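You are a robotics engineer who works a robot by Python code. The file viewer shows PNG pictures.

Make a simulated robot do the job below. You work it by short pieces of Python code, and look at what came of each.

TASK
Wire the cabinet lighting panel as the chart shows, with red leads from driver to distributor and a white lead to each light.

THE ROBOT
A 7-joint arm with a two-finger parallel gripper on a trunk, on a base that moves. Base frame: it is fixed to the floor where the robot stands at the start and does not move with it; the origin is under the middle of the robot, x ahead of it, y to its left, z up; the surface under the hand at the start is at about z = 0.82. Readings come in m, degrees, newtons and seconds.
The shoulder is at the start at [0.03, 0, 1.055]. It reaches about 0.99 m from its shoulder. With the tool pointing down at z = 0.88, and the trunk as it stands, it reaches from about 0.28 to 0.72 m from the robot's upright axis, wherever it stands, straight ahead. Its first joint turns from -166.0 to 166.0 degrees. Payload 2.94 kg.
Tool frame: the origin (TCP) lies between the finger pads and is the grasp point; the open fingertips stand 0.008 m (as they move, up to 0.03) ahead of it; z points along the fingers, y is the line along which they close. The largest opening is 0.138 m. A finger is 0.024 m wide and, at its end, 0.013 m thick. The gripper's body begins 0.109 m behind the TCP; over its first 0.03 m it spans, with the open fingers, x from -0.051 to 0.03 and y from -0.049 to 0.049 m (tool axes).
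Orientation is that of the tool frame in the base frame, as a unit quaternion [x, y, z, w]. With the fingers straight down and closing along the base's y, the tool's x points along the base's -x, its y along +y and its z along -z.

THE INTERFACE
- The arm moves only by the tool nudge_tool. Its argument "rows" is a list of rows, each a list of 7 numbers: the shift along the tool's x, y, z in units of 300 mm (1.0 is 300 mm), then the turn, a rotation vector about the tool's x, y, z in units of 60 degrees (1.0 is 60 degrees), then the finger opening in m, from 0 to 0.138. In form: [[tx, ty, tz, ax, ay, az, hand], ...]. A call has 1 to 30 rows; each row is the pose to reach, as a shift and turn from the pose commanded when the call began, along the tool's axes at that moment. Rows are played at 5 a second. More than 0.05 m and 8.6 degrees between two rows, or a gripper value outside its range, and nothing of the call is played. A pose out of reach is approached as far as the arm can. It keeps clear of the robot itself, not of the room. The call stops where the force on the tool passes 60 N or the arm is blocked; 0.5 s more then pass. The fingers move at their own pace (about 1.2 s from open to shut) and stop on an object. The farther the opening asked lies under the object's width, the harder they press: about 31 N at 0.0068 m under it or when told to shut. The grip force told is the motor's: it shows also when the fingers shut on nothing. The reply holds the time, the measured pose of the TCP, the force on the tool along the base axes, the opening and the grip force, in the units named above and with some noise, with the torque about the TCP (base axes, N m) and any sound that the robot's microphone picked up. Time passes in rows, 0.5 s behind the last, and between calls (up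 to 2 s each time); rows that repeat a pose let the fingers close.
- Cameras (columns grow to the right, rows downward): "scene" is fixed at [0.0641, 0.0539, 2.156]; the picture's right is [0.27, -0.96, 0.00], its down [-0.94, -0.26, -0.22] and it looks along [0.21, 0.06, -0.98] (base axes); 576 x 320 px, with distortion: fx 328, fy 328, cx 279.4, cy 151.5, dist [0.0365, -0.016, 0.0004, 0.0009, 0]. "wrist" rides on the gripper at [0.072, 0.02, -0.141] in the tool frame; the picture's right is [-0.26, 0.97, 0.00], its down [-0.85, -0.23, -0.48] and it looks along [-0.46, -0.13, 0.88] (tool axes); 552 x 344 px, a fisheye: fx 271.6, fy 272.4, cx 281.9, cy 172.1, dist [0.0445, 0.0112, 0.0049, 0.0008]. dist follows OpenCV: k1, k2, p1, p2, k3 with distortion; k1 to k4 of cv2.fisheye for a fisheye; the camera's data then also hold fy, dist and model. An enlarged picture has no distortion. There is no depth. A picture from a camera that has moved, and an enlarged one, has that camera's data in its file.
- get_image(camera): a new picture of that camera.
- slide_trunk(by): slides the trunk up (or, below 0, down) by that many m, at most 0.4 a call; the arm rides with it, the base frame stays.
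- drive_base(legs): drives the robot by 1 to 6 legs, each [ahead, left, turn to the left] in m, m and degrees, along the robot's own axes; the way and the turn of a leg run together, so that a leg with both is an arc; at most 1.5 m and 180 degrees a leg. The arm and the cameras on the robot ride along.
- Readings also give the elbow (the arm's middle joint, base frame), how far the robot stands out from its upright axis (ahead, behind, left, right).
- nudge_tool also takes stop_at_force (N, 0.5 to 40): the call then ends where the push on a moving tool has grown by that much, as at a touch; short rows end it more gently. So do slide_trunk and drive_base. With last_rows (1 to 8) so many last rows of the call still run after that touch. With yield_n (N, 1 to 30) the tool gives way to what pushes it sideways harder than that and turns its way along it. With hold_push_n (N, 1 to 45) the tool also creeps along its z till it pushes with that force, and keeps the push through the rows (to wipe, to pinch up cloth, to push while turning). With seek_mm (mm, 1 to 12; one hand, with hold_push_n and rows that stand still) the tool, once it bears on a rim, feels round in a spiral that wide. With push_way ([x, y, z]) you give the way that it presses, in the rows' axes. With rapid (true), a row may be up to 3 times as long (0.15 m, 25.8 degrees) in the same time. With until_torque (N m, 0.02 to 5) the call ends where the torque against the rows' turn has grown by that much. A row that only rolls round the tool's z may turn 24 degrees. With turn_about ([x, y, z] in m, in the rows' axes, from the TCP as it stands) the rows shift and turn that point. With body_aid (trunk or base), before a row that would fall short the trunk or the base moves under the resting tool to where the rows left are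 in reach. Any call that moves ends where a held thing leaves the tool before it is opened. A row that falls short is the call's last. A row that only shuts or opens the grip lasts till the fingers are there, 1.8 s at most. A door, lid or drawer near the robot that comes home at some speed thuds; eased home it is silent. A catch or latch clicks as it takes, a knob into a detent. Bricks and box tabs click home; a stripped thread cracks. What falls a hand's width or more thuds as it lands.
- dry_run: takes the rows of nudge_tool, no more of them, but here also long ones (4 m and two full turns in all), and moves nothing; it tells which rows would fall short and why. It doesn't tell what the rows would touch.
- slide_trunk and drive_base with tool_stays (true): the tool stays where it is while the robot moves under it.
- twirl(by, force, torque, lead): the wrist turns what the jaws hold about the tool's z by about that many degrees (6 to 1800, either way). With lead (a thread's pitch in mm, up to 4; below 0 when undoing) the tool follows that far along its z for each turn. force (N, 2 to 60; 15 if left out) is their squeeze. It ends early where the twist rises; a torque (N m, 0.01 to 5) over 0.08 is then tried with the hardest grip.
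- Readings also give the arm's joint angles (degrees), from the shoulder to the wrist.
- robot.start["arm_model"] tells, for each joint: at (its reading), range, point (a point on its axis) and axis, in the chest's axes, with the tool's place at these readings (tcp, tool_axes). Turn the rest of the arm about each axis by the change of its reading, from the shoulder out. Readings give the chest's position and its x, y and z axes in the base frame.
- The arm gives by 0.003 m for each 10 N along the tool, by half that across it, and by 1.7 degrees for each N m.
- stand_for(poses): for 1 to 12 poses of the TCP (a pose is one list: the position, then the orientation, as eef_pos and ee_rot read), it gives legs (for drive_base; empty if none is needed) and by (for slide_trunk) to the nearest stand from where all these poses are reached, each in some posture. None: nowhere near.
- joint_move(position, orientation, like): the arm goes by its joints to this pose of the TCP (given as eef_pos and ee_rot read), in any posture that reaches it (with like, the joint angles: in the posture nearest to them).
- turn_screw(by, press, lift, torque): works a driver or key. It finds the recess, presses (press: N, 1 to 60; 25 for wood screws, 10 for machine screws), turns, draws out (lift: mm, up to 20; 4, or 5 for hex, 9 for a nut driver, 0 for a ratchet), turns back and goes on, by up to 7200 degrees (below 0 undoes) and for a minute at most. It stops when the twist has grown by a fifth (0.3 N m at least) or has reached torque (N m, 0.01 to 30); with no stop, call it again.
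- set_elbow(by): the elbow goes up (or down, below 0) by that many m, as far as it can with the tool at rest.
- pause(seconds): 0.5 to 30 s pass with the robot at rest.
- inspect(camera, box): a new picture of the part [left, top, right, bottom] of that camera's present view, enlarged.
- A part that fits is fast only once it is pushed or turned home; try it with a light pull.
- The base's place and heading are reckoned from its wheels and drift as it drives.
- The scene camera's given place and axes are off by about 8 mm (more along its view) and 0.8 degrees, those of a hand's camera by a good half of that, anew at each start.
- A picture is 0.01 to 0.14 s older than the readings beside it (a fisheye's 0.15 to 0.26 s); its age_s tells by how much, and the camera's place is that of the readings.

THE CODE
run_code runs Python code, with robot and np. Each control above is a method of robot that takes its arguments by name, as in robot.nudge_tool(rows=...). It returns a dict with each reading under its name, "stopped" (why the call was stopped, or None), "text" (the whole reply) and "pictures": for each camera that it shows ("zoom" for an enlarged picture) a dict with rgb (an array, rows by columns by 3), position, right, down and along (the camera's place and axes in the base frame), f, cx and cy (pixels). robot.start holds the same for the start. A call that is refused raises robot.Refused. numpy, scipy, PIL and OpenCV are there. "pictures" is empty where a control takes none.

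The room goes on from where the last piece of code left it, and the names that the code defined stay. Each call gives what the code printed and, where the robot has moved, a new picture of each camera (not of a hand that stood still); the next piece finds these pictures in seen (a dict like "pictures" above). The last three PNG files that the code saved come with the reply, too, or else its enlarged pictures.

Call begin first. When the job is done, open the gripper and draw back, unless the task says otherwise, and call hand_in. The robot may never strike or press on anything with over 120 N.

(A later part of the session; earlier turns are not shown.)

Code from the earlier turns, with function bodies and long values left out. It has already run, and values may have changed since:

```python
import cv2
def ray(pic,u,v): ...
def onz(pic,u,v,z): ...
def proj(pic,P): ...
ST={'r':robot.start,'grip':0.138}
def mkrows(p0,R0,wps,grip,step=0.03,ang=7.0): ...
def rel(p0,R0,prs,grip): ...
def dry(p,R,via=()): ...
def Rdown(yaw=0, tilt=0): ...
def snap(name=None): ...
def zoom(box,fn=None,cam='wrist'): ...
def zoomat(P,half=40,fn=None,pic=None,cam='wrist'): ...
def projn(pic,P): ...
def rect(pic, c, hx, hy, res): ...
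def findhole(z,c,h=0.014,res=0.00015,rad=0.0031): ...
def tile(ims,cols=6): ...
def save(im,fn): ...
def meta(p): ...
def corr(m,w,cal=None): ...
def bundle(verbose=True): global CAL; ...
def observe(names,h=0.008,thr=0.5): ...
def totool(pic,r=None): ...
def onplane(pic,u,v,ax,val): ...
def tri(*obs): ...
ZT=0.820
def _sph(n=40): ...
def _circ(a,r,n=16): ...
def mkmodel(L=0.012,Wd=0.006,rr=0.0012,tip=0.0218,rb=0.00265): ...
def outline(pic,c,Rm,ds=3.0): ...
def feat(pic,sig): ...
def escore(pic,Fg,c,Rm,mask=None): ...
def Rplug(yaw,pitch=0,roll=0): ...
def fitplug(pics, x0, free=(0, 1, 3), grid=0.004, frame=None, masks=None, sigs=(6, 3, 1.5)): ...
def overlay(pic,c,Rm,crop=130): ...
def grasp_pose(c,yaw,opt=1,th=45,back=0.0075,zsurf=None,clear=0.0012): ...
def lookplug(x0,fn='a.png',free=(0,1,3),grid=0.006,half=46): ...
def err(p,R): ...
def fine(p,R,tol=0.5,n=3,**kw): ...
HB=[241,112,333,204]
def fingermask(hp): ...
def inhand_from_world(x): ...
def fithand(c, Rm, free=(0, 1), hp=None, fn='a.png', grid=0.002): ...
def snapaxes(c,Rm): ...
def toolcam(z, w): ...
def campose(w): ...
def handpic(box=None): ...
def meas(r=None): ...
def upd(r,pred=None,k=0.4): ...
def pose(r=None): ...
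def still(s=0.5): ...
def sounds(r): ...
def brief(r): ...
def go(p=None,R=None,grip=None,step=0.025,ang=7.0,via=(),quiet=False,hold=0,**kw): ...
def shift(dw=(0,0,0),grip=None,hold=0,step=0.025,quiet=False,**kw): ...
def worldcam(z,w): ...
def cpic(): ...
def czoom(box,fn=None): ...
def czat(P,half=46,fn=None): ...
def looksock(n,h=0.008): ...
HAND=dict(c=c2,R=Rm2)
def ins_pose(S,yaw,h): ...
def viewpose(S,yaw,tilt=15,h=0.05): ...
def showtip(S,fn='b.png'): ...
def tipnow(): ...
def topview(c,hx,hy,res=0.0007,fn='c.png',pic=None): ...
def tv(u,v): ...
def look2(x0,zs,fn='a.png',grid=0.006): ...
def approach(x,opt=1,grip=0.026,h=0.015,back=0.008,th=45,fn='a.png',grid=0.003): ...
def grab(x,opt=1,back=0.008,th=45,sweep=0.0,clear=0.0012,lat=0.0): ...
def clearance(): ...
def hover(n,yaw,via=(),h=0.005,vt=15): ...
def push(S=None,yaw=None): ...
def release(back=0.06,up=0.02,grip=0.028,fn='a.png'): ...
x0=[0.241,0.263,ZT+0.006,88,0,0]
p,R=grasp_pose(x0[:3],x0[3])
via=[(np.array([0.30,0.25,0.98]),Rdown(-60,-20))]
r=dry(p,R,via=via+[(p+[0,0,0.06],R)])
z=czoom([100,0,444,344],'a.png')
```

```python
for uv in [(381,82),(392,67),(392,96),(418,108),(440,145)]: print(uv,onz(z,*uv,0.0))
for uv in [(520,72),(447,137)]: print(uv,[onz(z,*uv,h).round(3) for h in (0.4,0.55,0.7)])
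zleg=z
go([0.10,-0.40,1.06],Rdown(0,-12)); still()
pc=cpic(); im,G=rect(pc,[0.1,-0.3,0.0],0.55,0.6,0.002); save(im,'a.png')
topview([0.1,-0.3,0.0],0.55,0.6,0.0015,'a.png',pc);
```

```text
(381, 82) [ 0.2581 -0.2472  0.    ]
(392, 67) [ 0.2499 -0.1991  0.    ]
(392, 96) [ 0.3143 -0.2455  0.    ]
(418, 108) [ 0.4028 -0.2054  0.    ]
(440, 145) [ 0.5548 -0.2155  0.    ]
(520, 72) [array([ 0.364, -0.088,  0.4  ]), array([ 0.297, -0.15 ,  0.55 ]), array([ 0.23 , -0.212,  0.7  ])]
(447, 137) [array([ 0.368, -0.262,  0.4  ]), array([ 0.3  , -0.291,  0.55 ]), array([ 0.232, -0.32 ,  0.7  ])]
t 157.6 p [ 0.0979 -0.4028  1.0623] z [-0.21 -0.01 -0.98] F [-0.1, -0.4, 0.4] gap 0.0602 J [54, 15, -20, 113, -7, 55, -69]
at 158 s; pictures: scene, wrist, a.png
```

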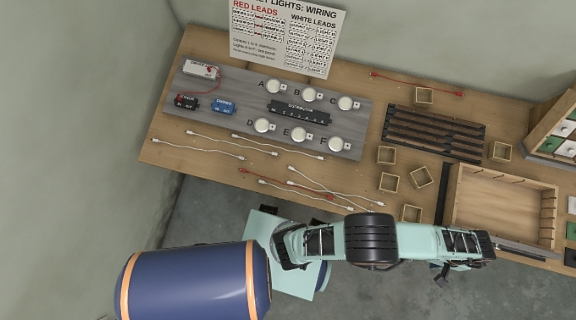

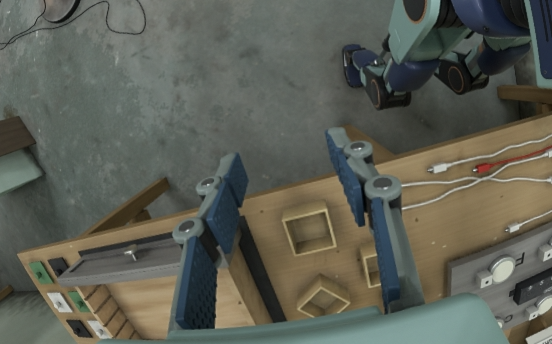

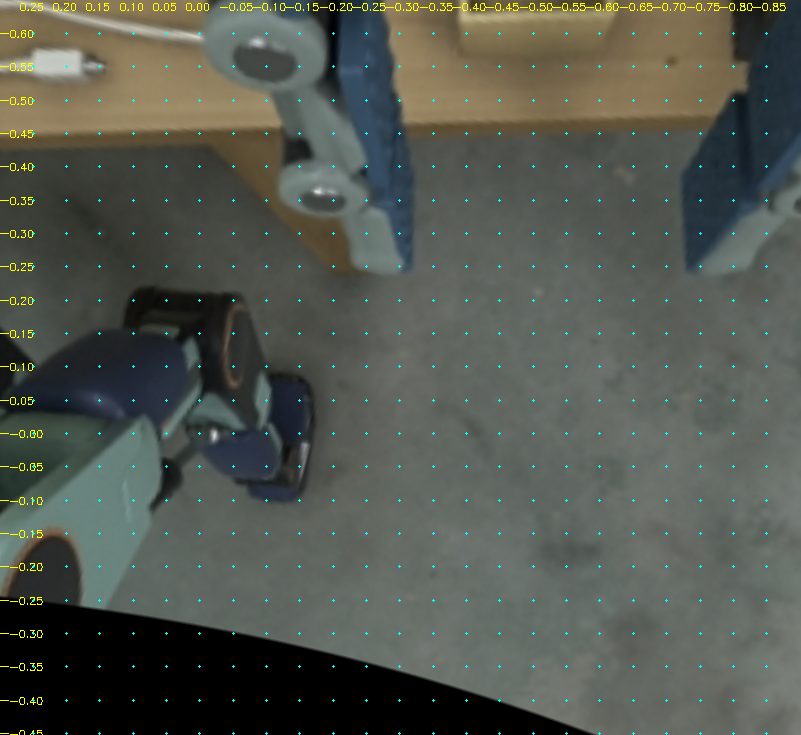

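```python
go([0.42,-0.02,1.10],Rdown(0,0),via=[(np.array([0.33,-0.28,1.10]),Rdown(0,0))],grip=0.03)
r=upd(robot.drive_base(legs=[[-0.06,0,0],[0,-0.32,0]],stop_at_force=10)); print(r['text'])
```

```text
t 163.1 p [ 0.4209 -0.0193  1.1035] z [ 0.01 -0.   -1.  ] F [-0.3, -0.2, -0.4] gap 0.0304 J [10, 6, 8, 115, -1, 58, -1] 
time_s: 171.5
eef_pos: [0.3622, -0.3396, 1.1039]
ee_rot: [0.001, 1.0, 0.001, 0.003]
contact_force: [0.6, 0.1, 0.7]
ft_torque: [-0.02, -0.01, -0.01]
finger_gap: 0.0304
finger_force: 0.1
joint angles: [10.7, 6.5, 8.4, 115.3, -1.0, 57.9, -1.8]
elbow: [0.0451, -0.3293, 1.5324]
trunk travel left (down, up): [-0.397, 0.057]
robot x, y, heading: [-0.0561, -0.3236, 0.1]
stands out: [0.472, 0.283, 0.283, 0.283]
chest position: [-0.0577, -0.3216, 1.177]
chest axes: [[1.0, 0.0006, 0.0], [-0.0006, 1.0, -0.0002], [0.0, 0.0002, 1.0]]
at 171 s; pictures: scene, wrist
```

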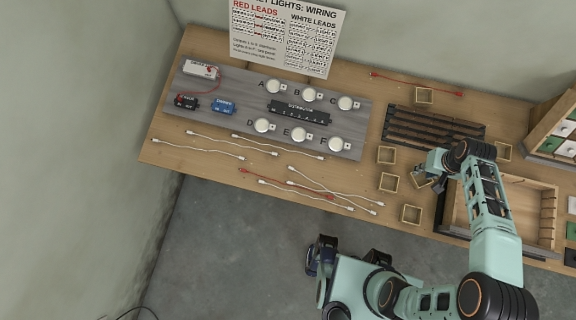

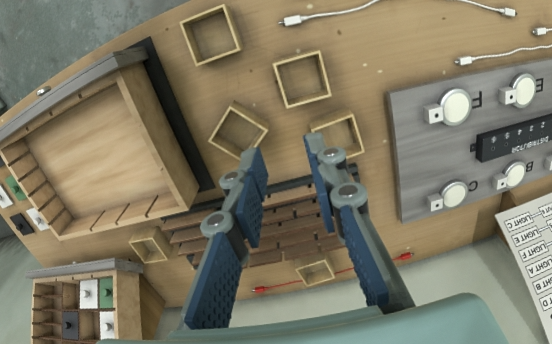

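```python
r=upd(robot.slide_trunk(by=-0.10,tool_stays=True)); brief(r)
go([0.62,-0.22,1.0],Rdown(-20,20),grip=0.06); still()
x,z=lookplug([0.803,-0.157,ZT+0.006,90,0,0],grid=0.008)
for n in 'CF': looksock(n)
topview([0.76,-0.28,0.82],0.12,0.25,0.0007,'b.png')
for az in (45,50,55,60):
    p,R=grasp_pose(x[:3],az); print(az,p); dry(p,R,via=[(np.array([0.62,-0.2,1.02]),Rdown(-80,-10)),(p+[-0.05,-0.03,0.1],R)])
```

```text
t 173.4 p [ 0.3632 -0.3389  1.1035] z [ 0.01  0.   -1.  ] F [-0.2, 0.3, 0.8] gap 0.0304 J [12, 1, 10, 104, 0, 73, -2] 
t 176.5 p [ 0.6204 -0.2198  1.0006] z [ 0.32 -0.12 -0.94] F [-0.6, -0.1, 1.5] gap 0.0605 J [-9, 36, 6, 75, -18, 53, 42] 
plug [ 0.8058 -0.1559  0.826  91.1582  0.      0.    ] score 0.762
socket C d [1.  0.3] score 0.87
socket F d [3.1 3.6] score 0.0
45 [ 0.7927 -0.1689  0.8491]
every row is in reach
50 [ 0.7939 -0.17    0.8491]
every row is in reach
55 [ 0.7952 -0.171   0.8491]
every row is in reach
60 [ 0.7966 -0.1718  0.8491]
would fall short: row 3 (row 3: the arm is stretched; short by 0.03 m and 0.0 degrees; no clear posture reaches the last pose from here; it does with the base 0.1 m ahead and 0.0 to the left; it does with the tool turned by [11.0, -24.0, -15.0] degrees about the base axes; with body_aid the robot looks for a place from which the rows are in reach)
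at 177 s; pictures: scene, wrist, a.png, b.png
```

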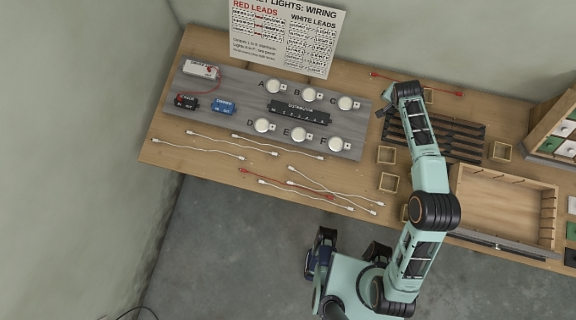

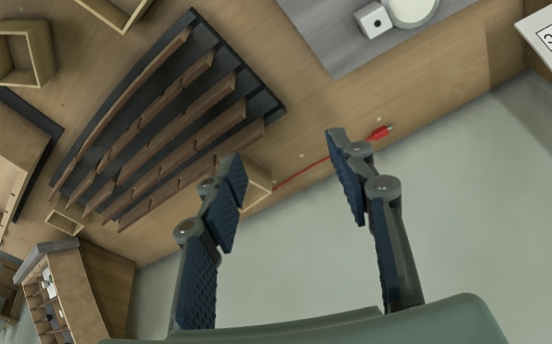

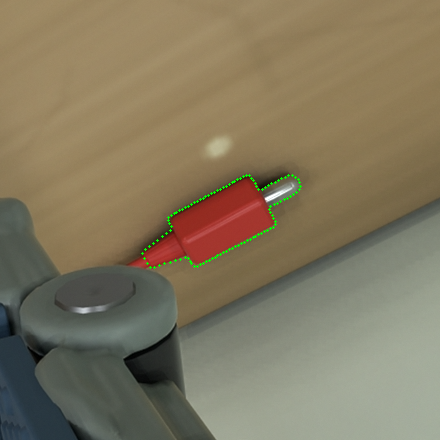

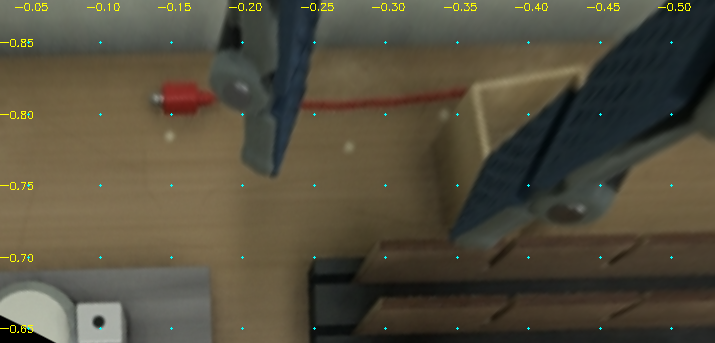

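```python
p,R=grasp_pose(x[:3],55,back=0.008)
go(p+[-0.05,-0.03,0.1],R,via=[(np.array([0.62,-0.2,1.02]),Rdown(-80,-10))],grip=0.032)
go(p+[-0.02,-0.01,0.04],R,step=0.01); still()
x,z=lookplug(x,grid=0.004)
topview([0.79,-0.16,0.82],0.08,0.12,0.0004,'b.png');
```

```text
t 181.2 p [ 0.7441 -0.202   0.949 ] z [ 0.4   0.58 -0.71] F [-0.4, 0.5, -0.1] gap 0.0324 J [9, 59, 14, 52, 35, 49, 101] 
t 183.3 p [ 0.7752 -0.1817  0.889 ] z [ 0.41  0.58 -0.71] F [0.1, -1.0, -0.2] gap 0.0324 J [5, 71, 12, 38, 34, 50, 103] 
plug [ 0.8046 -0.156   0.826  92.0858  0.      0.    ] score 0.581
at 184 s; pictures: scene, wrist, a.png, b.png
```

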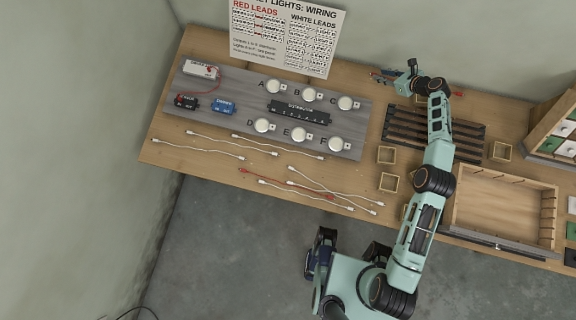

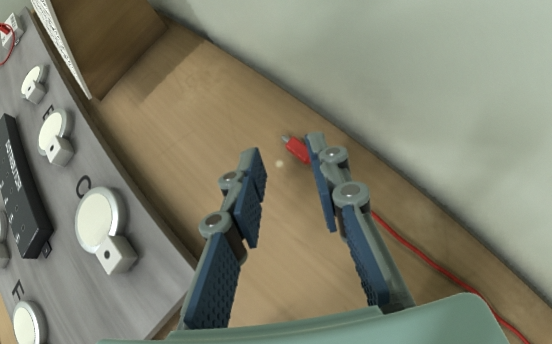

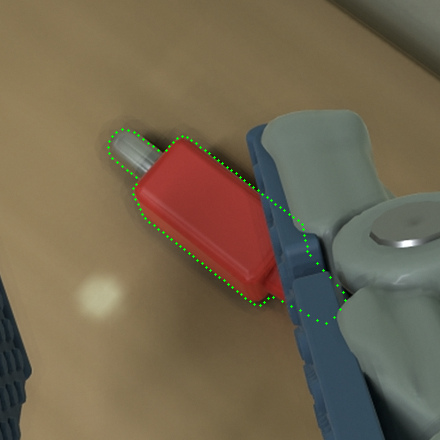

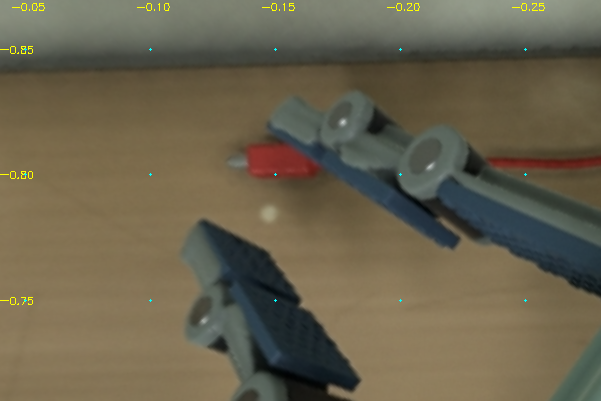

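```python
p,R=grasp_pose(x[:3],55,back=0.008)
r=go(p+[0,0,0.018],R,step=0.004,stop_at_force=5)
if not r['stopped']:
    still(); x,z=lookplug(x,grid=0.002)
    p,R=grasp_pose(x[:3],55,back=0.008)
    r=go(p,R,step=0.003,hold=3,stop_at_force=5); print(r.get('mean force'),err(p,R))
    z=czoom(HB,'b.png')
```

```text
t 185.9 p [ 0.7933 -0.1713  0.8668] z [ 0.41  0.58 -0.71] F [0.0, 0.0, -0.1] gap 0.0324 J [2, 81, 10, 20, 32, 56, 108] 
plug [ 0.8049 -0.1561  0.826  91.9511  0.      0.    ] score 0.669
t 188.4 p [ 0.7939 -0.1709  0.8492] z [ 0.41  0.58 -0.71] F [0.1, 0.1, -0.5] gap 0.0324 J [1, 85, 11, 13, 31, 58, 110] 
[0.02, 0.09, -0.22] (array([-0.0796,  0.6869,  0.0677]), array([-0.0334, -0.0536,  0.0467]))
at 188 s; pictures: scene, wrist, a.png, b.png
```

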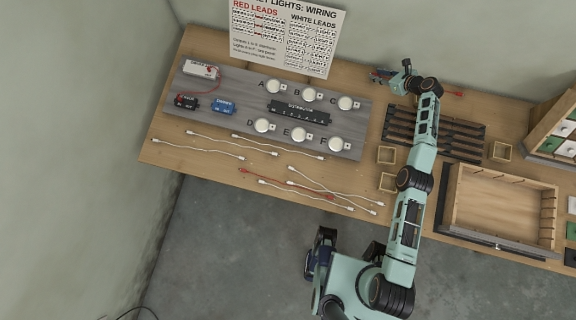

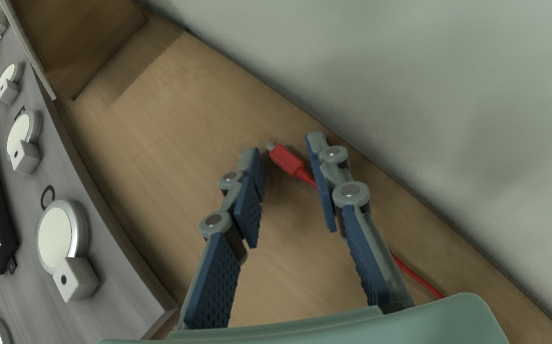

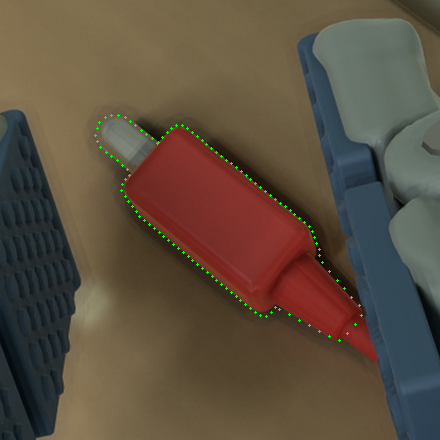

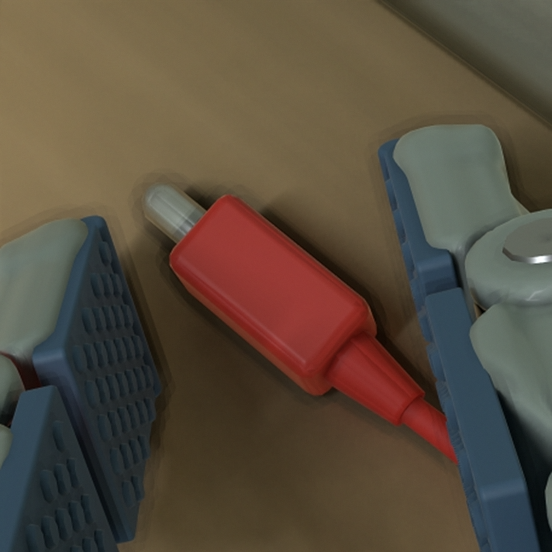

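```python
ims=[]
for g in (0.024,0.018,0.014,0.0):
    r=shift(grip=g,hold=2); ims.append(cv2.resize(czoom(HB)['rgb'],(300,300),interpolation=cv2.INTER_AREA))
save(tile(ims),'a.png')
still()
xx=np.r_[x[:3],55,0,0]; c,Rm=snapaxes(*inhand_from_world(xx)); c[1]=0
c,Rm=fithand(c,Rm,fn='b.png',grid=0.004); HAND.update(c=c,R=Rm); clearance()
```

```text
t 189.4 p [ 0.7939 -0.1706  0.8492] z [ 0.41  0.58 -0.71] F [-0.2, 0.4, 1.0] gap 0.0244 J [1, 85, 11, 13, 31, 58, 110] 
t 190.4 p [ 0.7939 -0.1704  0.8493] z [ 0.41  0.58 -0.71] F [-1.1, 0.1, 0.1] gap 0.0184 J [1, 85, 11, 13, 31, 58, 110] 
t 191.4 p [ 0.7938 -0.1702  0.8491] z [ 0.41  0.58 -0.71] F [0.1, -0.1, 1.2] gap 0.014 J [1, 85, 11, 13, 31, 58, 109] 
t 192.6 p [ 0.7938 -0.1702  0.849 ] z [ 0.41  0.58 -0.71] F [0.5, 0.4, 0.1] gap 0.0119 J [2, 85, 11, 13, 31, 58, 109] 
inhand d [ 1.77 -0.08  0.  ] [0. 0. 0.] score 0.681 c [-2.4  0.1 30.1] axis [0.707 0.    0.707] tip [13.   0.1 45.6]
corner clearance mm 3.7
at 193 s; pictures: scene, wrist, a.png, b.png
```

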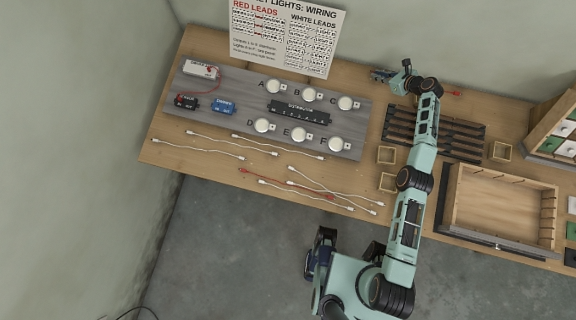

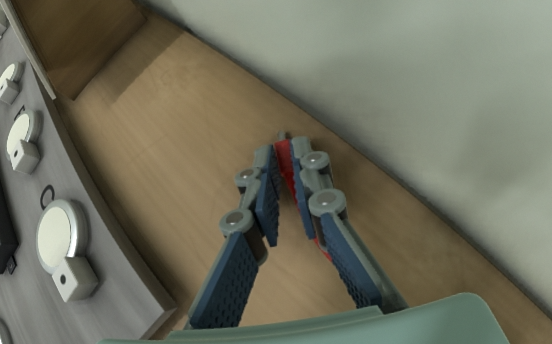

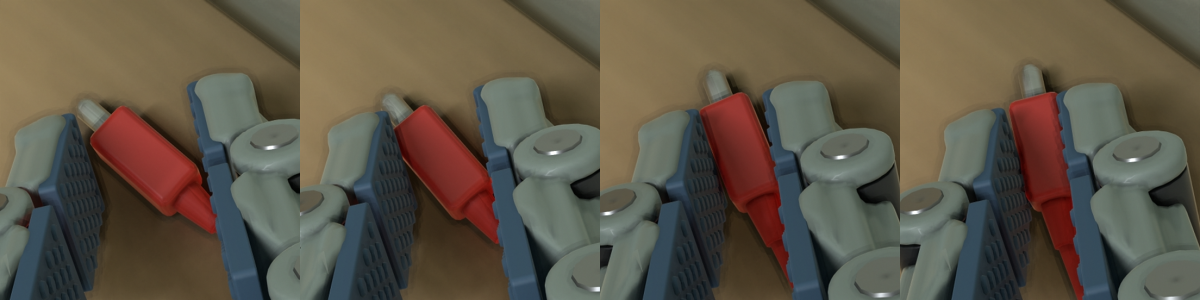

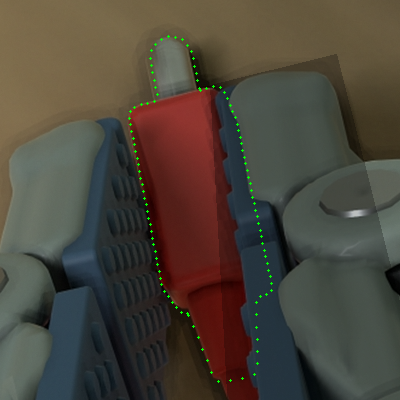

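```python
zb0=robot.inspect(camera='scene',box=[360,60,520,160])['pictures']['zoom']['rgb']
shift([-0.006,-0.003,0.05],step=0.01)
r=upd(robot.slide_trunk(by=0.15)); brief(r)
shift([-0.006,0,0.07],step=0.012)
zb1=robot.inspect(camera='scene',box=[360,60,520,160])['pictures']['zoom']['rgb']
save(tile([zb0,zb1],1),'a.png')
```

```text
t 194.8 p [ 0.7876 -0.1743  0.8994] z [ 0.41  0.58 -0.71] F [-0.9, -0.4, 0.2] gap 0.0119 J [3, 75, 12, 26, 30, 56, 109] 
t 197.0 p [ 0.7883 -0.1765  1.0492] z [ 0.41  0.58 -0.71] F [0.7, -0.4, -0.4] gap 0.0119 J [3, 75, 11, 27, 31, 56, 108] 
t 198.7 p [ 0.7819 -0.176   1.1193] z [ 0.41  0.58 -0.71] F [0.4, -0.1, 0.3] gap 0.0119 J [3, 69, 10, 27, 30, 60, 112]
at 199 s; pictures: scene, wrist, a.png
```

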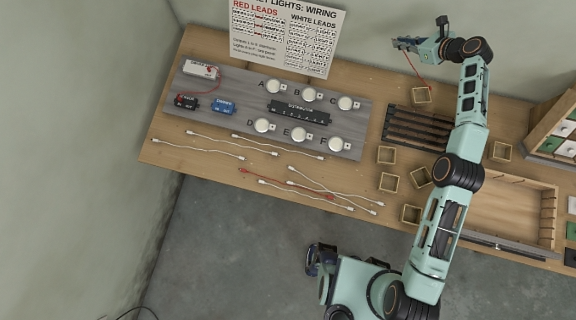

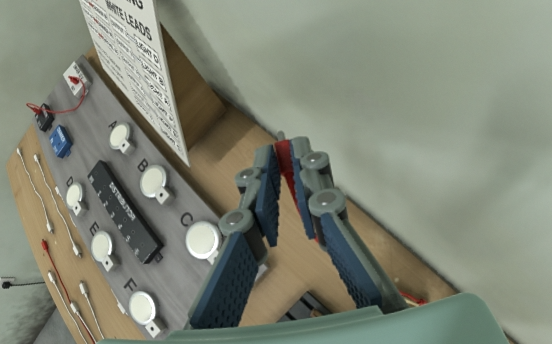

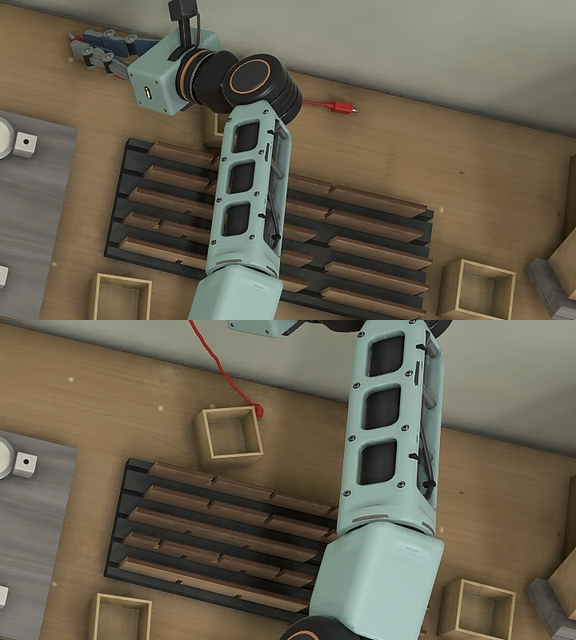

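```python
z=robot.inspect(camera='scene',box=[375,60,471,113])['pictures']['zoom']; save(z['rgb'],'a.png')
S0=robot.start['pictures']['scene']; S1=robot.get_image(camera='scene')['pictures']['scene']
a,_=rect(S0,[0.745,-0.39,0.87],0.09,0.12,0.0005); b,_=rect(S1,[0.745,-0.39,0.87],0.09,0.12,0.0005); c_,_=rect(z,[0.745,-0.39,0.87],0.09,0.12,0.0005)
save(tile([a,b,c_]),'b.png')
```

```text
at 199 s; pictures: a.png, b.png
```

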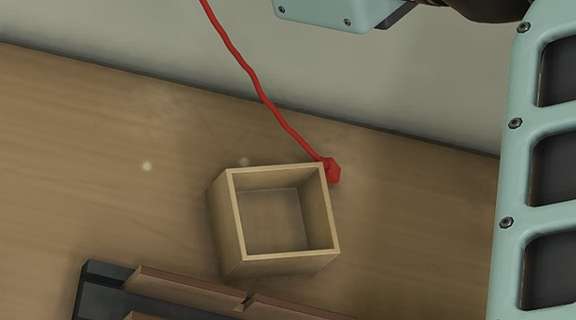

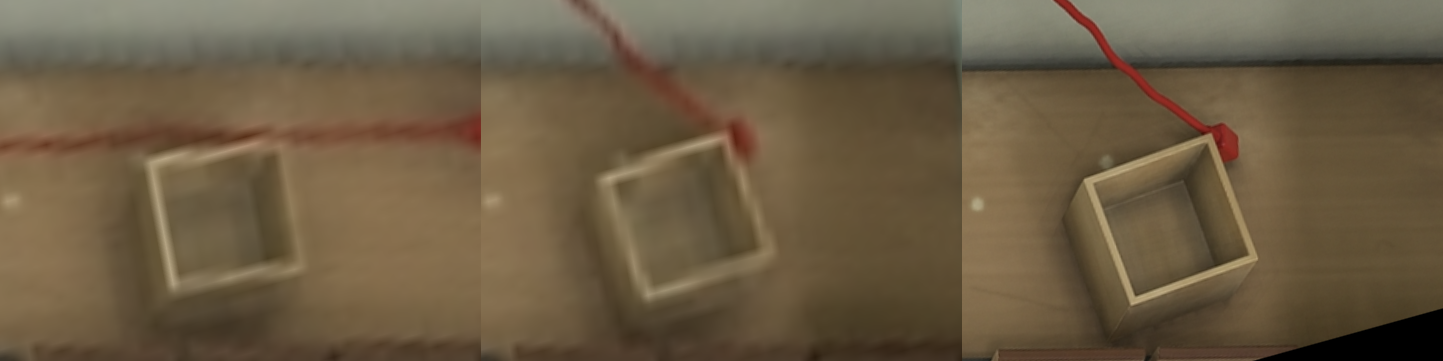

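```python
def held_pose(Pc,az,tilt=-45):
    R=Rdown(az-180,tilt); return np.array(Pc)-R@HAND['c'],R
p,R=pose(); print(p+R@HAND['c'])
w=[held_pose([0.792,-0.25,1.125],38),held_pose([0.792,-0.33,1.16],18),held_pose([0.792,-0.42,1.175],0),held_pose([0.792,-0.47,1.175],-8)]
r=dry(*held_pose([0.792,-0.47,1.30],-8),via=w)
```

```text
[ 0.7932 -0.1599  1.0963]
every row is in reach
at 199 s; pictures: scene, wrist
```

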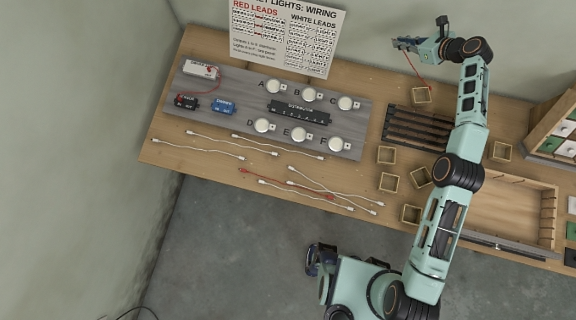

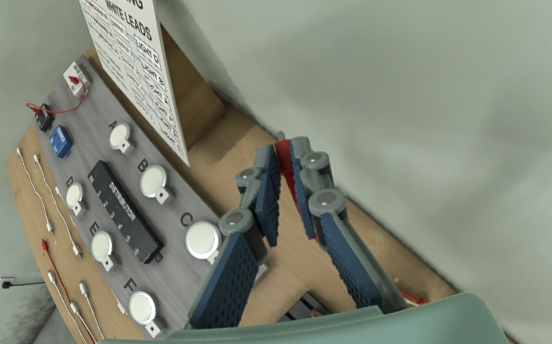

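```python
go(*w[2],via=w[:2],step=0.012,ang=3); still(1.0)
z=robot.inspect(camera='scene',box=[375,60,471,113])['pictures']['zoom']; save(z['rgb'],'a.png')
z=czat([0.77,-0.41,0.85],60,'b.png')
```

```text
t 203.7 p [ 0.7724 -0.4196  1.1982] z [ 0.71  0.   -0.71] F [-0.4, -0.3, 0.3] gap 0.0119 J [1, 43, -14, 63, 31, 31, 151]
at 205 s; pictures: scene, wrist, a.png, b.png
```

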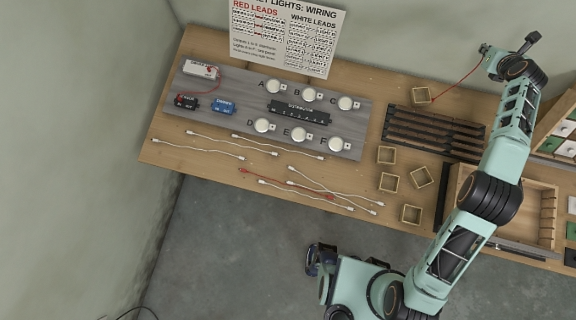

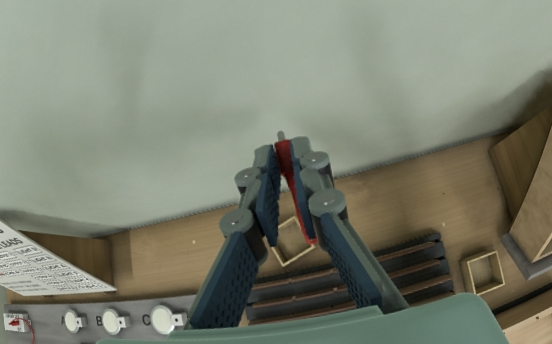

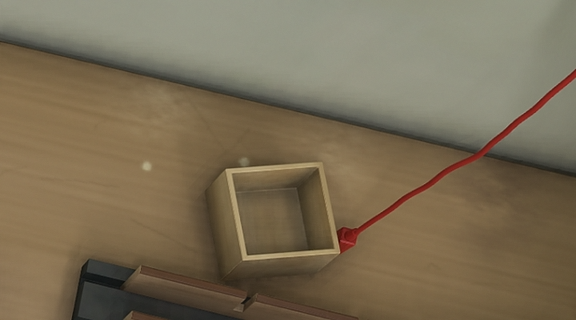

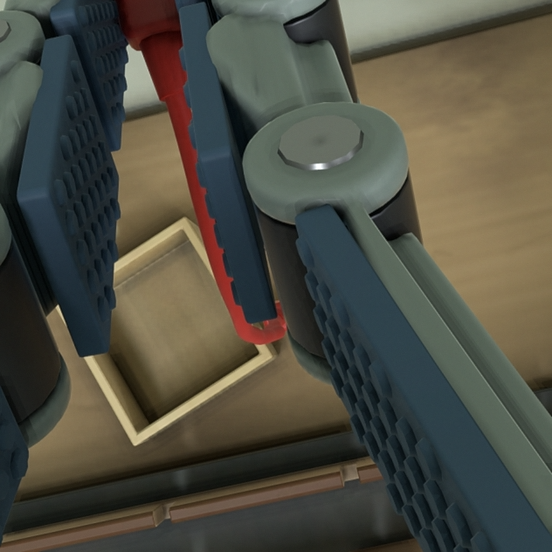

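```python
go(*held_pose([0.792,-0.45,1.185],0),step=0.008)
go(*held_pose([0.792,-0.45,1.30],0),step=0.012); still(1.0)
z=robot.inspect(camera='scene',box=[375,50,495,117])['pictures']['zoom']; save(z['rgb'],'a.png')
```

```text
t 207.7 p [ 0.7723 -0.45    1.2083] z [ 0.71  0.   -0.71] F [0.0, 0.2, -1.1] gap 0.0119 J [5, 44, -13, 60, 31, 34, 149] 
t 210.3 p [ 0.7718 -0.4499  1.3224] z [ 0.71  0.   -0.71] F [-0.3, -0.9, -0.5] gap 0.0119 J [5, 44, -18, 41, 28, 52, 158]
at 211 s; pictures: scene, wrist, a.png
```

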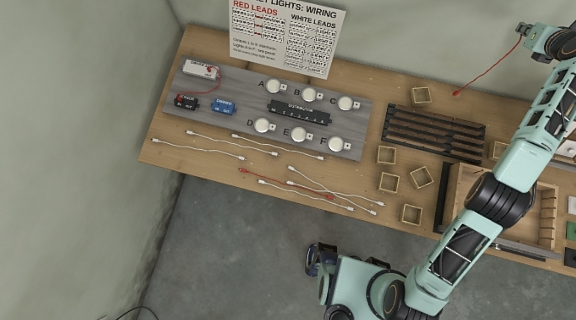

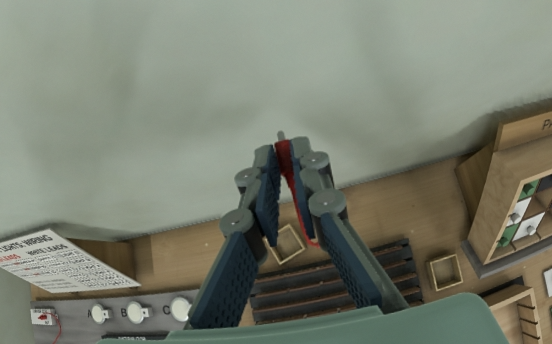

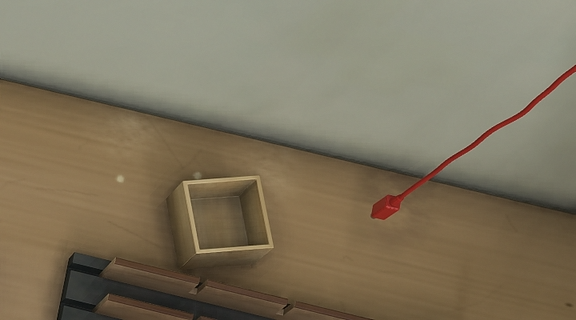

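```python
w=[held_pose([0.62,-0.36,1.30],0),(np.array([0.54,-0.30,1.32]),Rdown(-120,-30)),(np.array([0.48,-0.26,1.32]),Rdown(-60,0))]
tgt=(np.array([0.46,-0.20,1.33]),Rdown(10,25))
r=dry(*tgt,via=w)
if 'every row' in r['text']:
    go(*tgt,via=w,step=0.012,ang=4); still(1.0)
    r=upd(robot.drive_base(legs=[[-0.04,0,0],[0,0.37,0]],stop_at_force=10)); brief(r); print(r['robot x, y, heading'])
    still(1.0)
    c,Rm=fithand(HAND['c'],HAND['R'],fn='b.png')
```

```text
would fall short: row 4 (row 4: joint 7 at its end (1 is at the shoulder); short by 0.029 m and 134.0 degrees; another posture of the arm reaches the last pose; with body_aid the robot looks for a place from which the rows are in reach)
at 211 s; pictures: scene, wrist
```

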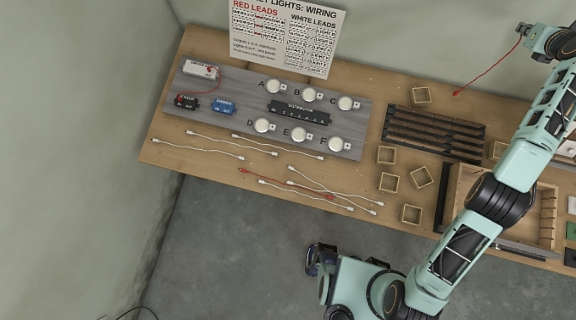

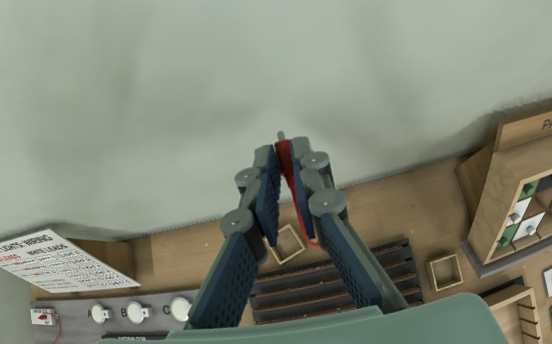

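```python
tgt=(np.array([0.46,-0.20,1.33]),Rdown(-15,20))
r=dry(*tgt,via=w)
if 'every row' in r['text']:
    go(*tgt,via=w,step=0.012,ang=4); still(1.0)
    r=upd(robot.drive_base(legs=[[-0.04,0,0],[0,0.37,0]],stop_at_force=10)); brief(r); print(r['robot x, y, heading'])
    still(1.0)
    c,Rm=fithand(HAND['c'],HAND['R'],fn='b.png')
```

```text
every row is in reach
t 225.1 p [ 0.4601 -0.1989  1.33  ] z [ 0.33 -0.09 -0.94] F [0.3, 0.1, 0.0] gap 0.0122 J [-18, 6, 1, 87, -12, 70, 38] 
t 235.2 p [0.4209 0.1721 1.3296] z [ 0.33 -0.09 -0.94] F [-0.2, 0.1, 0.5] gap 0.0123 J [-18, 6, 1, 87, -12, 70, 38] 
[-0.0994, 0.0444, 0.2]
inhand d [0.17 0.02 0.  ] [0. 0. 0.] score 0.667 c [-2.3  0.1 30.3] axis [0.707 0.    0.707] tip [13.1  0.1 45.7]
at 236 s; pictures: scene, wrist, b.png
```

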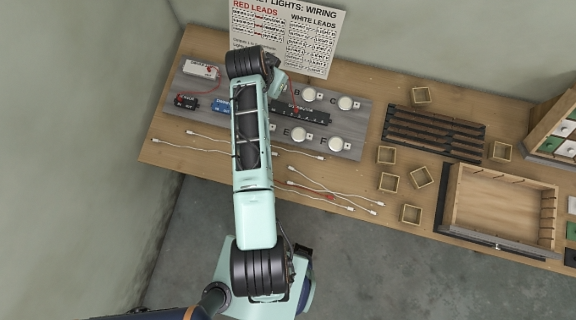

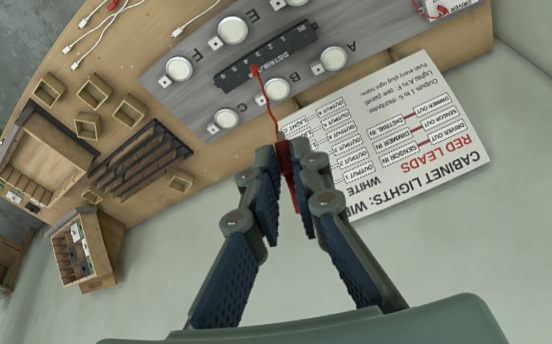

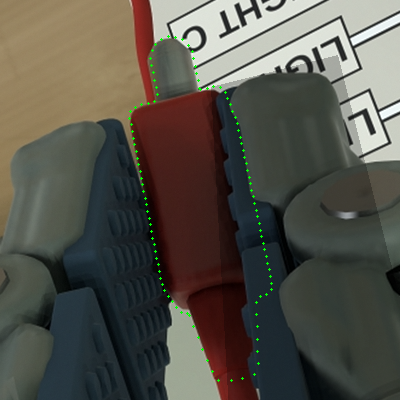

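```python
go([0.20,0.41,1.30],Rdown(-20,20),step=0.012); still(2.0)
go([0.19,0.40,1.19],Rdown(-20,20),step=0.01); still(1.0)
z=czat([0.25,0.38,0.83],80,'a.png')
```

```text
t 244.6 p [0.1994 0.4094 1.3011] z [ 0.32 -0.11 -0.94] F [0.4, 0.5, -0.1] gap 0.0123 J [-44, 8, 23, 90, -23, 81, 90] 
t 249.4 p [0.1896 0.3998 1.1896] z [ 0.32 -0.12 -0.94] F [-0.6, -0.4, -0.4] gap 0.0123 J [-45, 10, 22, 106, -26, 65, 99]
at 251 s; pictures: scene, wrist, a.png
```

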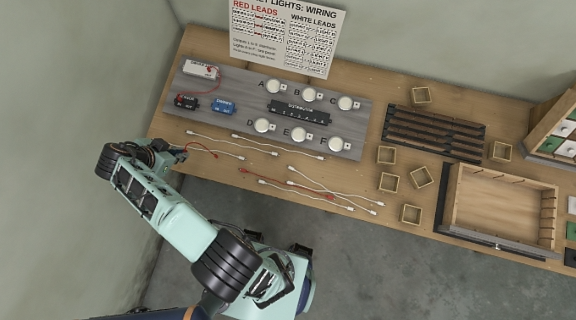

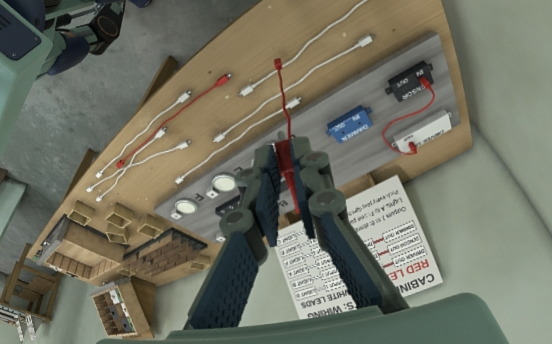

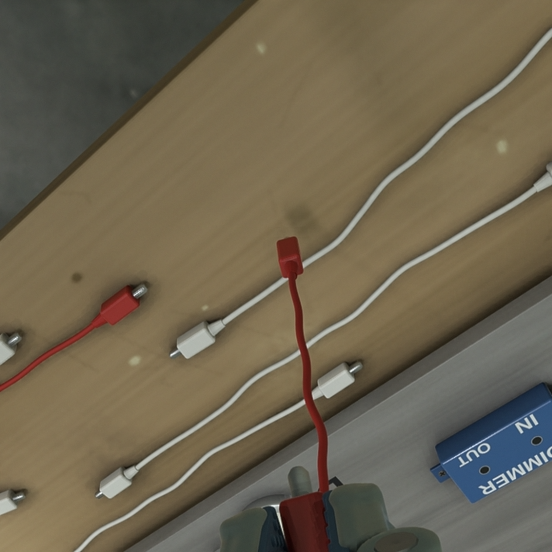

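```python
go([0.165,0.385,1.135],Rdown(-20,20),step=0.008,quiet=True)
via=[(np.array([0.24,0.44,1.09]),Rdown(-15,20)),(np.array([0.35,0.50,1.03]),Rdown(0,18))]
go(*via[1],via=via[:1],step=0.012)
S=hover('sOUT',10)
```

```text
t 257.3 p [0.3504 0.4997 1.0308] z [ 0.31  0.   -0.95] F [-0.1, -0.8, -0.3] gap 0.0123 J [-39, 42, 20, 85, -38, 49, 78] 
t 258.8 p [0.4407 0.5489 0.971 ] z [ 0.25  0.05 -0.97] F [0.2, -0.7, -0.5] gap 0.0123 J [-36, 63, 23, 56, -37, 55, 55] 
socket sOUT d [2.6 0.4] score 0.83
t 261.8 p [0.4251 0.5449 0.9196] z [ 0.7   0.12 -0.71] F [0.1, -0.2, 0.6] gap 0.0123 J [-66, 59, -14, 86, -76, 22, 122] 
inhand d [-0.05  0.01  0.  ] [0. 0. 0.] score 0.627 c [-2.4  0.1 30.1] axis [0.707 0.    0.707] tip [13.   0.1 45.5]
tip-S mm [ 0.5 -0.7  4.5]
near: lat mm 0.4 radial -1.1 score 0.46
tip-S mm [ 0.5 -1.1  4.5]
at 262 s; pictures: scene, wrist, b.png
```

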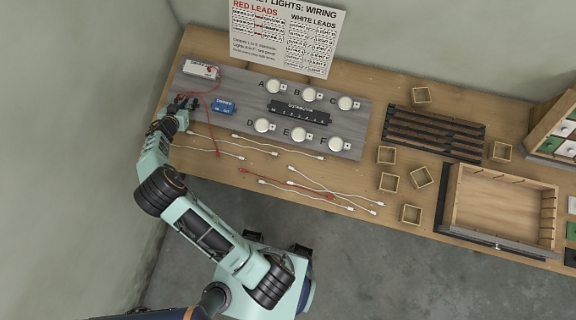

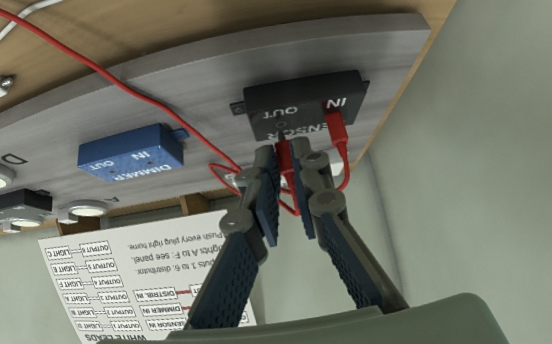

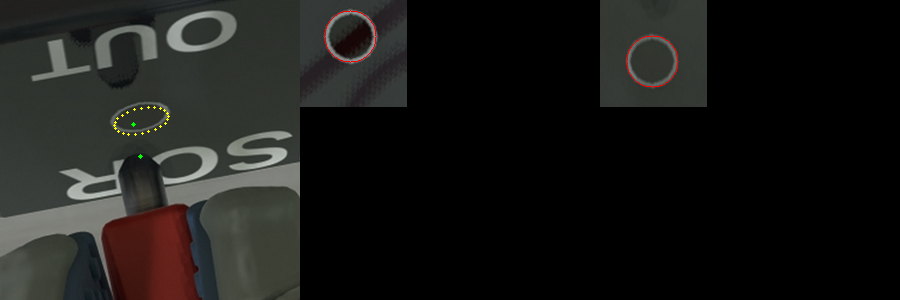

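```python
print(ST['r']['elbow'],ST['r']['stands out'])
if push():
    release(grip=0.024)
    go([0.33,0.42,1.04],Rdown(20,-5),grip=0.05); still()
    topview([0.36,0.42,0.826],0.2,0.25);
```

```text
[0.0684, 0.3429, 1.3724] [0.557, 0.283, 0.532, 0.283]
entry [ 0.  -0.1 -5.1] [-0.16 -1.12  3.13]
(-3.6,4) (-5.7,6) (-7.0,7) (-8.1,10) t 268.2 p [0.4233 0.5454 0.9053] z [ 0.71  0.12 -0.7 ] F [0.0, -0.4, 7.8] gap 0.0123 J [-67, 62, -16, 85, -78, 21, 126]  heard: snap
(-9.4,9) (-11.0,10) (-12.0,12) (-12.6,16) snapped True F [-1.31 -1.09 15.81]
t 276.9 p [0.3809 0.5391 0.966 ] z [ 0.7   0.12 -0.7 ] F [0.6, -0.2, 0.0] gap 0.024 J [-71, 51, -14, 94, -75, 24, 123] 
t 279.0 p [0.3301 0.4199 1.0404] z [-0.08 -0.03 -1.  ] F [-1.4, 1.4, -0.2] gap 0.05 J [-21, 43, 31, 83, -21, 64, 37]
at 279 s; pictures: scene, wrist, a.png, c.png
```

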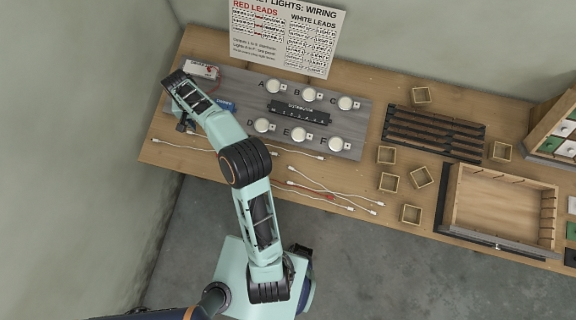

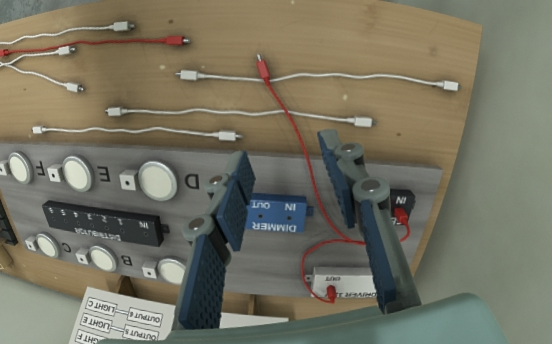

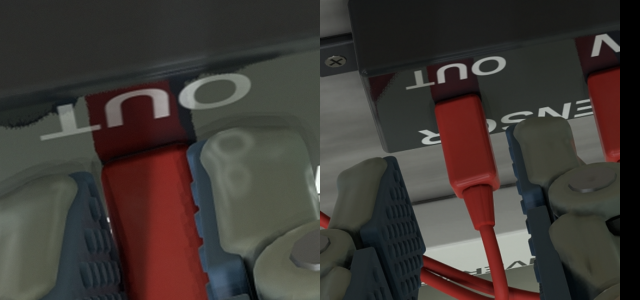

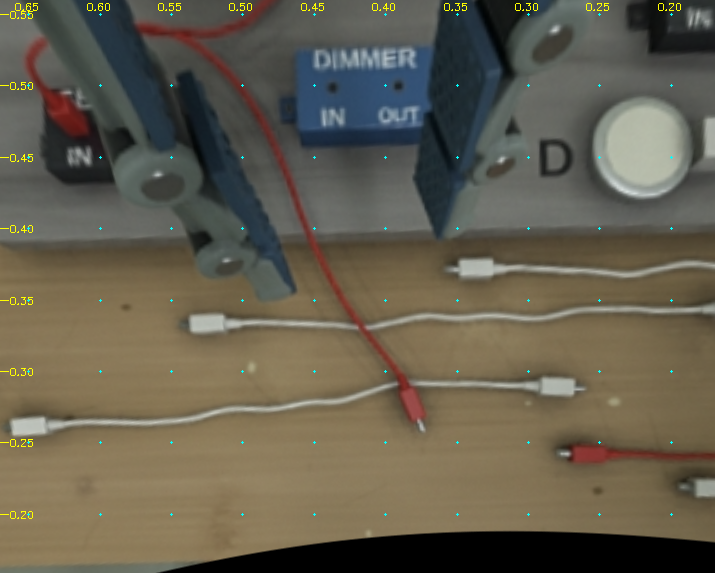

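```python
def prepick(x0,opt=1,via=(),grip=0.03,th=45):
    z1=czat(np.array(x0[:3])); x,s=fitplug([z1],x0,grid=0.006); print('first',x,round(s,2))
    p,R=grasp_pose(x[:3],x[3],opt,th); r=dry(p,R,via=list(via)+[(p+[0,0,0.05],R)])
    if 'every row' not in r['text']: return x,None
    go(p+[0,0,0.05],R,grip=grip,via=via); still()
    z2=czat(x[:3]); x,s=fitplug([z2],x,grid=0.004)
    x1,s1=fitplug([z2],x,(0,1,3,4,5),grid=0,sigs=(3,1.5))
    xa,sa=fitplug([z1],x,(0,1,3,4,5),grid=0.003,sigs=(4,2,1.5))
    print('flat',x,round(s,2),'\nfree2',x1,round(s1,2),'\nfree1',xa,round(sa,2))
    save(tile([overlay(z2,x[:3],Rplug(*x[3:]),150),overlay(z1,xa[:3],Rplug(*xa[3:]),150)]),'a.png')
    return x,x1
x,x1=prepick([0.277,0.381,ZT+0.006,202,0,0])
```

```text
first [  0.2784   0.3828   0.826  202.0197   0.       0.    ] 0.73
every row is in reach
t 281.1 p [0.2957 0.3894 0.8998] z [-0.66 -0.26 -0.71] F [0.1, 0.3, -0.3] gap 0.0299 J [-28, 85, 29, 36, -15, 105, 23] 
flat [  0.2792   0.3829   0.826  201.7232   0.       0.    ] 0.67 
free2 [  0.2792   0.3826   0.826  203.326    5.3513   3.    ] 0.7 
free1 [  0.2783   0.3826   0.826  201.821   -1.5786   4.6989] 0.75
at 282 s; pictures: scene, wrist, a.png
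```

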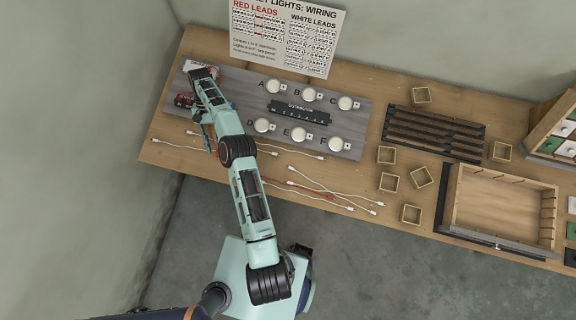

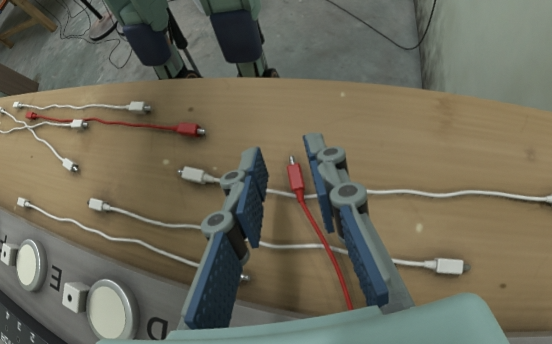

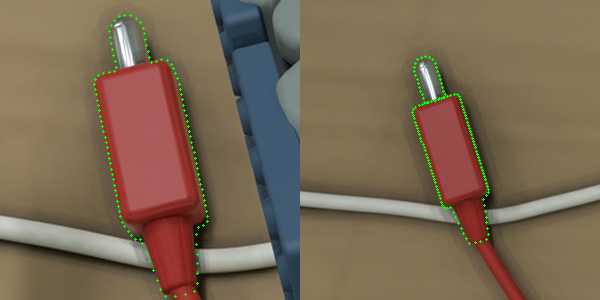

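```python
def grab(x,opt=1,back=0.008,th=45,sweep=0.0,clear=0.0012,lat=0.0,zsurf=None,lift=0.06):
    x=np.array(x,float)
    p,R=grasp_pose(x[:3],x[3],opt,th,back,clear=clear,zsurf=zsurf)
    a=Rplug(x[3])[:,0]; b=Rplug(x[3])[:,1]*lat
    if sweep:
        go(p+a*sweep+b+[0,0,0.012],R,quiet=True); go(p+a*sweep+b,R,step=0.003,quiet=True); go(p+b,R,step=0.003,hold=1,quiet=True)
    r=go(p+b,R,step=0.004,hold=3,quiet=True); print('at grasp F',r.get('mean force'),err(p+b,R)[0].round(1))
    if abs(r['mean force'][2])>4: print('CONTACT'); return False
    r=shift(grip=0.0,hold=3,quiet=True)
    still(); c,Rm=snapaxes(*inhand_from_world(np.r_[x[:5],0]))
    print('expected c',(c*1000).round(1),'gap',r['finger_gap'])
    c[1]=0; c,Rm=fithand(c,Rm,fn=None); HAND.update(c=c,R=Rm,opt=opt)
    if not 0.0112<r['finger_gap']<0.0128: fithand(c,Rm,fn='b.png'); print('GAP?'); return False
    if lift:
        shift([0,0,lift],step=0.015)
        c,Rm=fithand(HAND['c'],HAND['R'],fn='b.png'); HAND.update(c=c,R=Rm)
    clearance(); return True
x[2]=ZT+0.0068; x[4]=4
x=approach(x,grip=0.024)
ok=grab(x,back=0.0065,zsurf=ZT)
```

```text
plug [  0.2793   0.3825   0.8268 202.1603   4.       0.    ] score 0.679
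at grasp F [0.59, 0.35, 5.59] [ 0.6 -0.2  0.5]
CONTACT
at 285 s; pictures: scene, wrist, a.png
```

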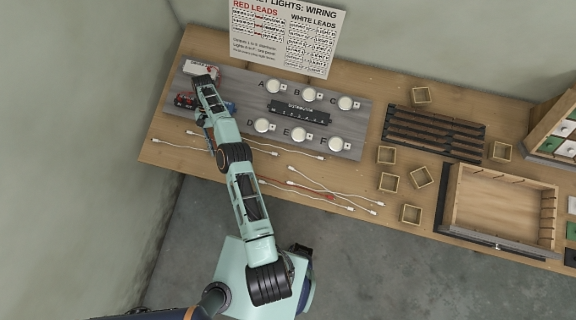

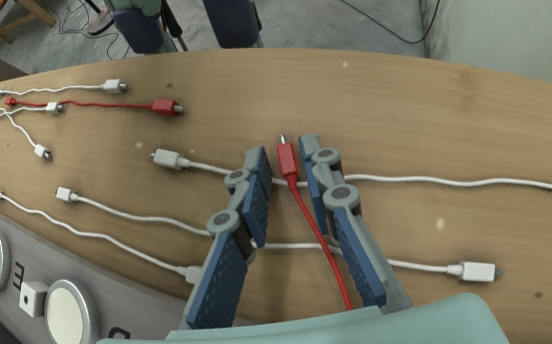

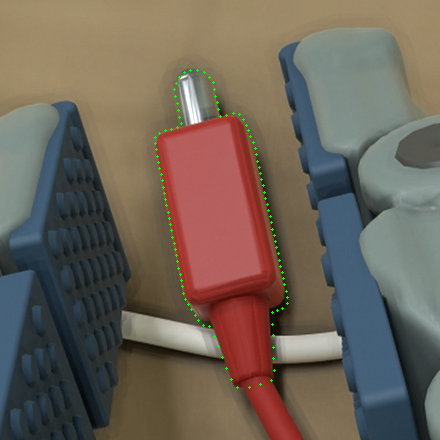

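```python
z=czoom([231,120,333,222],'a.png')
print(ST['r']['ft_torque'],ST['r']['mean force'],pose()[1].T@np.array(ST['r']['ft_torque']))
r=shift([0,0,0.001],hold=3); print(r['mean force'],r['ft_torque'])
```

```text
[-0.13, 0.01, 0.01] [0.59, 0.35, 5.59] [0.0895 0.0585 0.0753]
t 285.4 p [0.2965 0.3887 0.8505] z [-0.65 -0.27 -0.71] F [0.9, -0.2, 4.3] gap 0.0241 J [-31, 93, 28, 25, -15, 106, 21] 
[0.26, 0.0, 5.33] [-0.1, 0.02, -0.01]
at 285 s; pictures: scene, wrist, a.png
```

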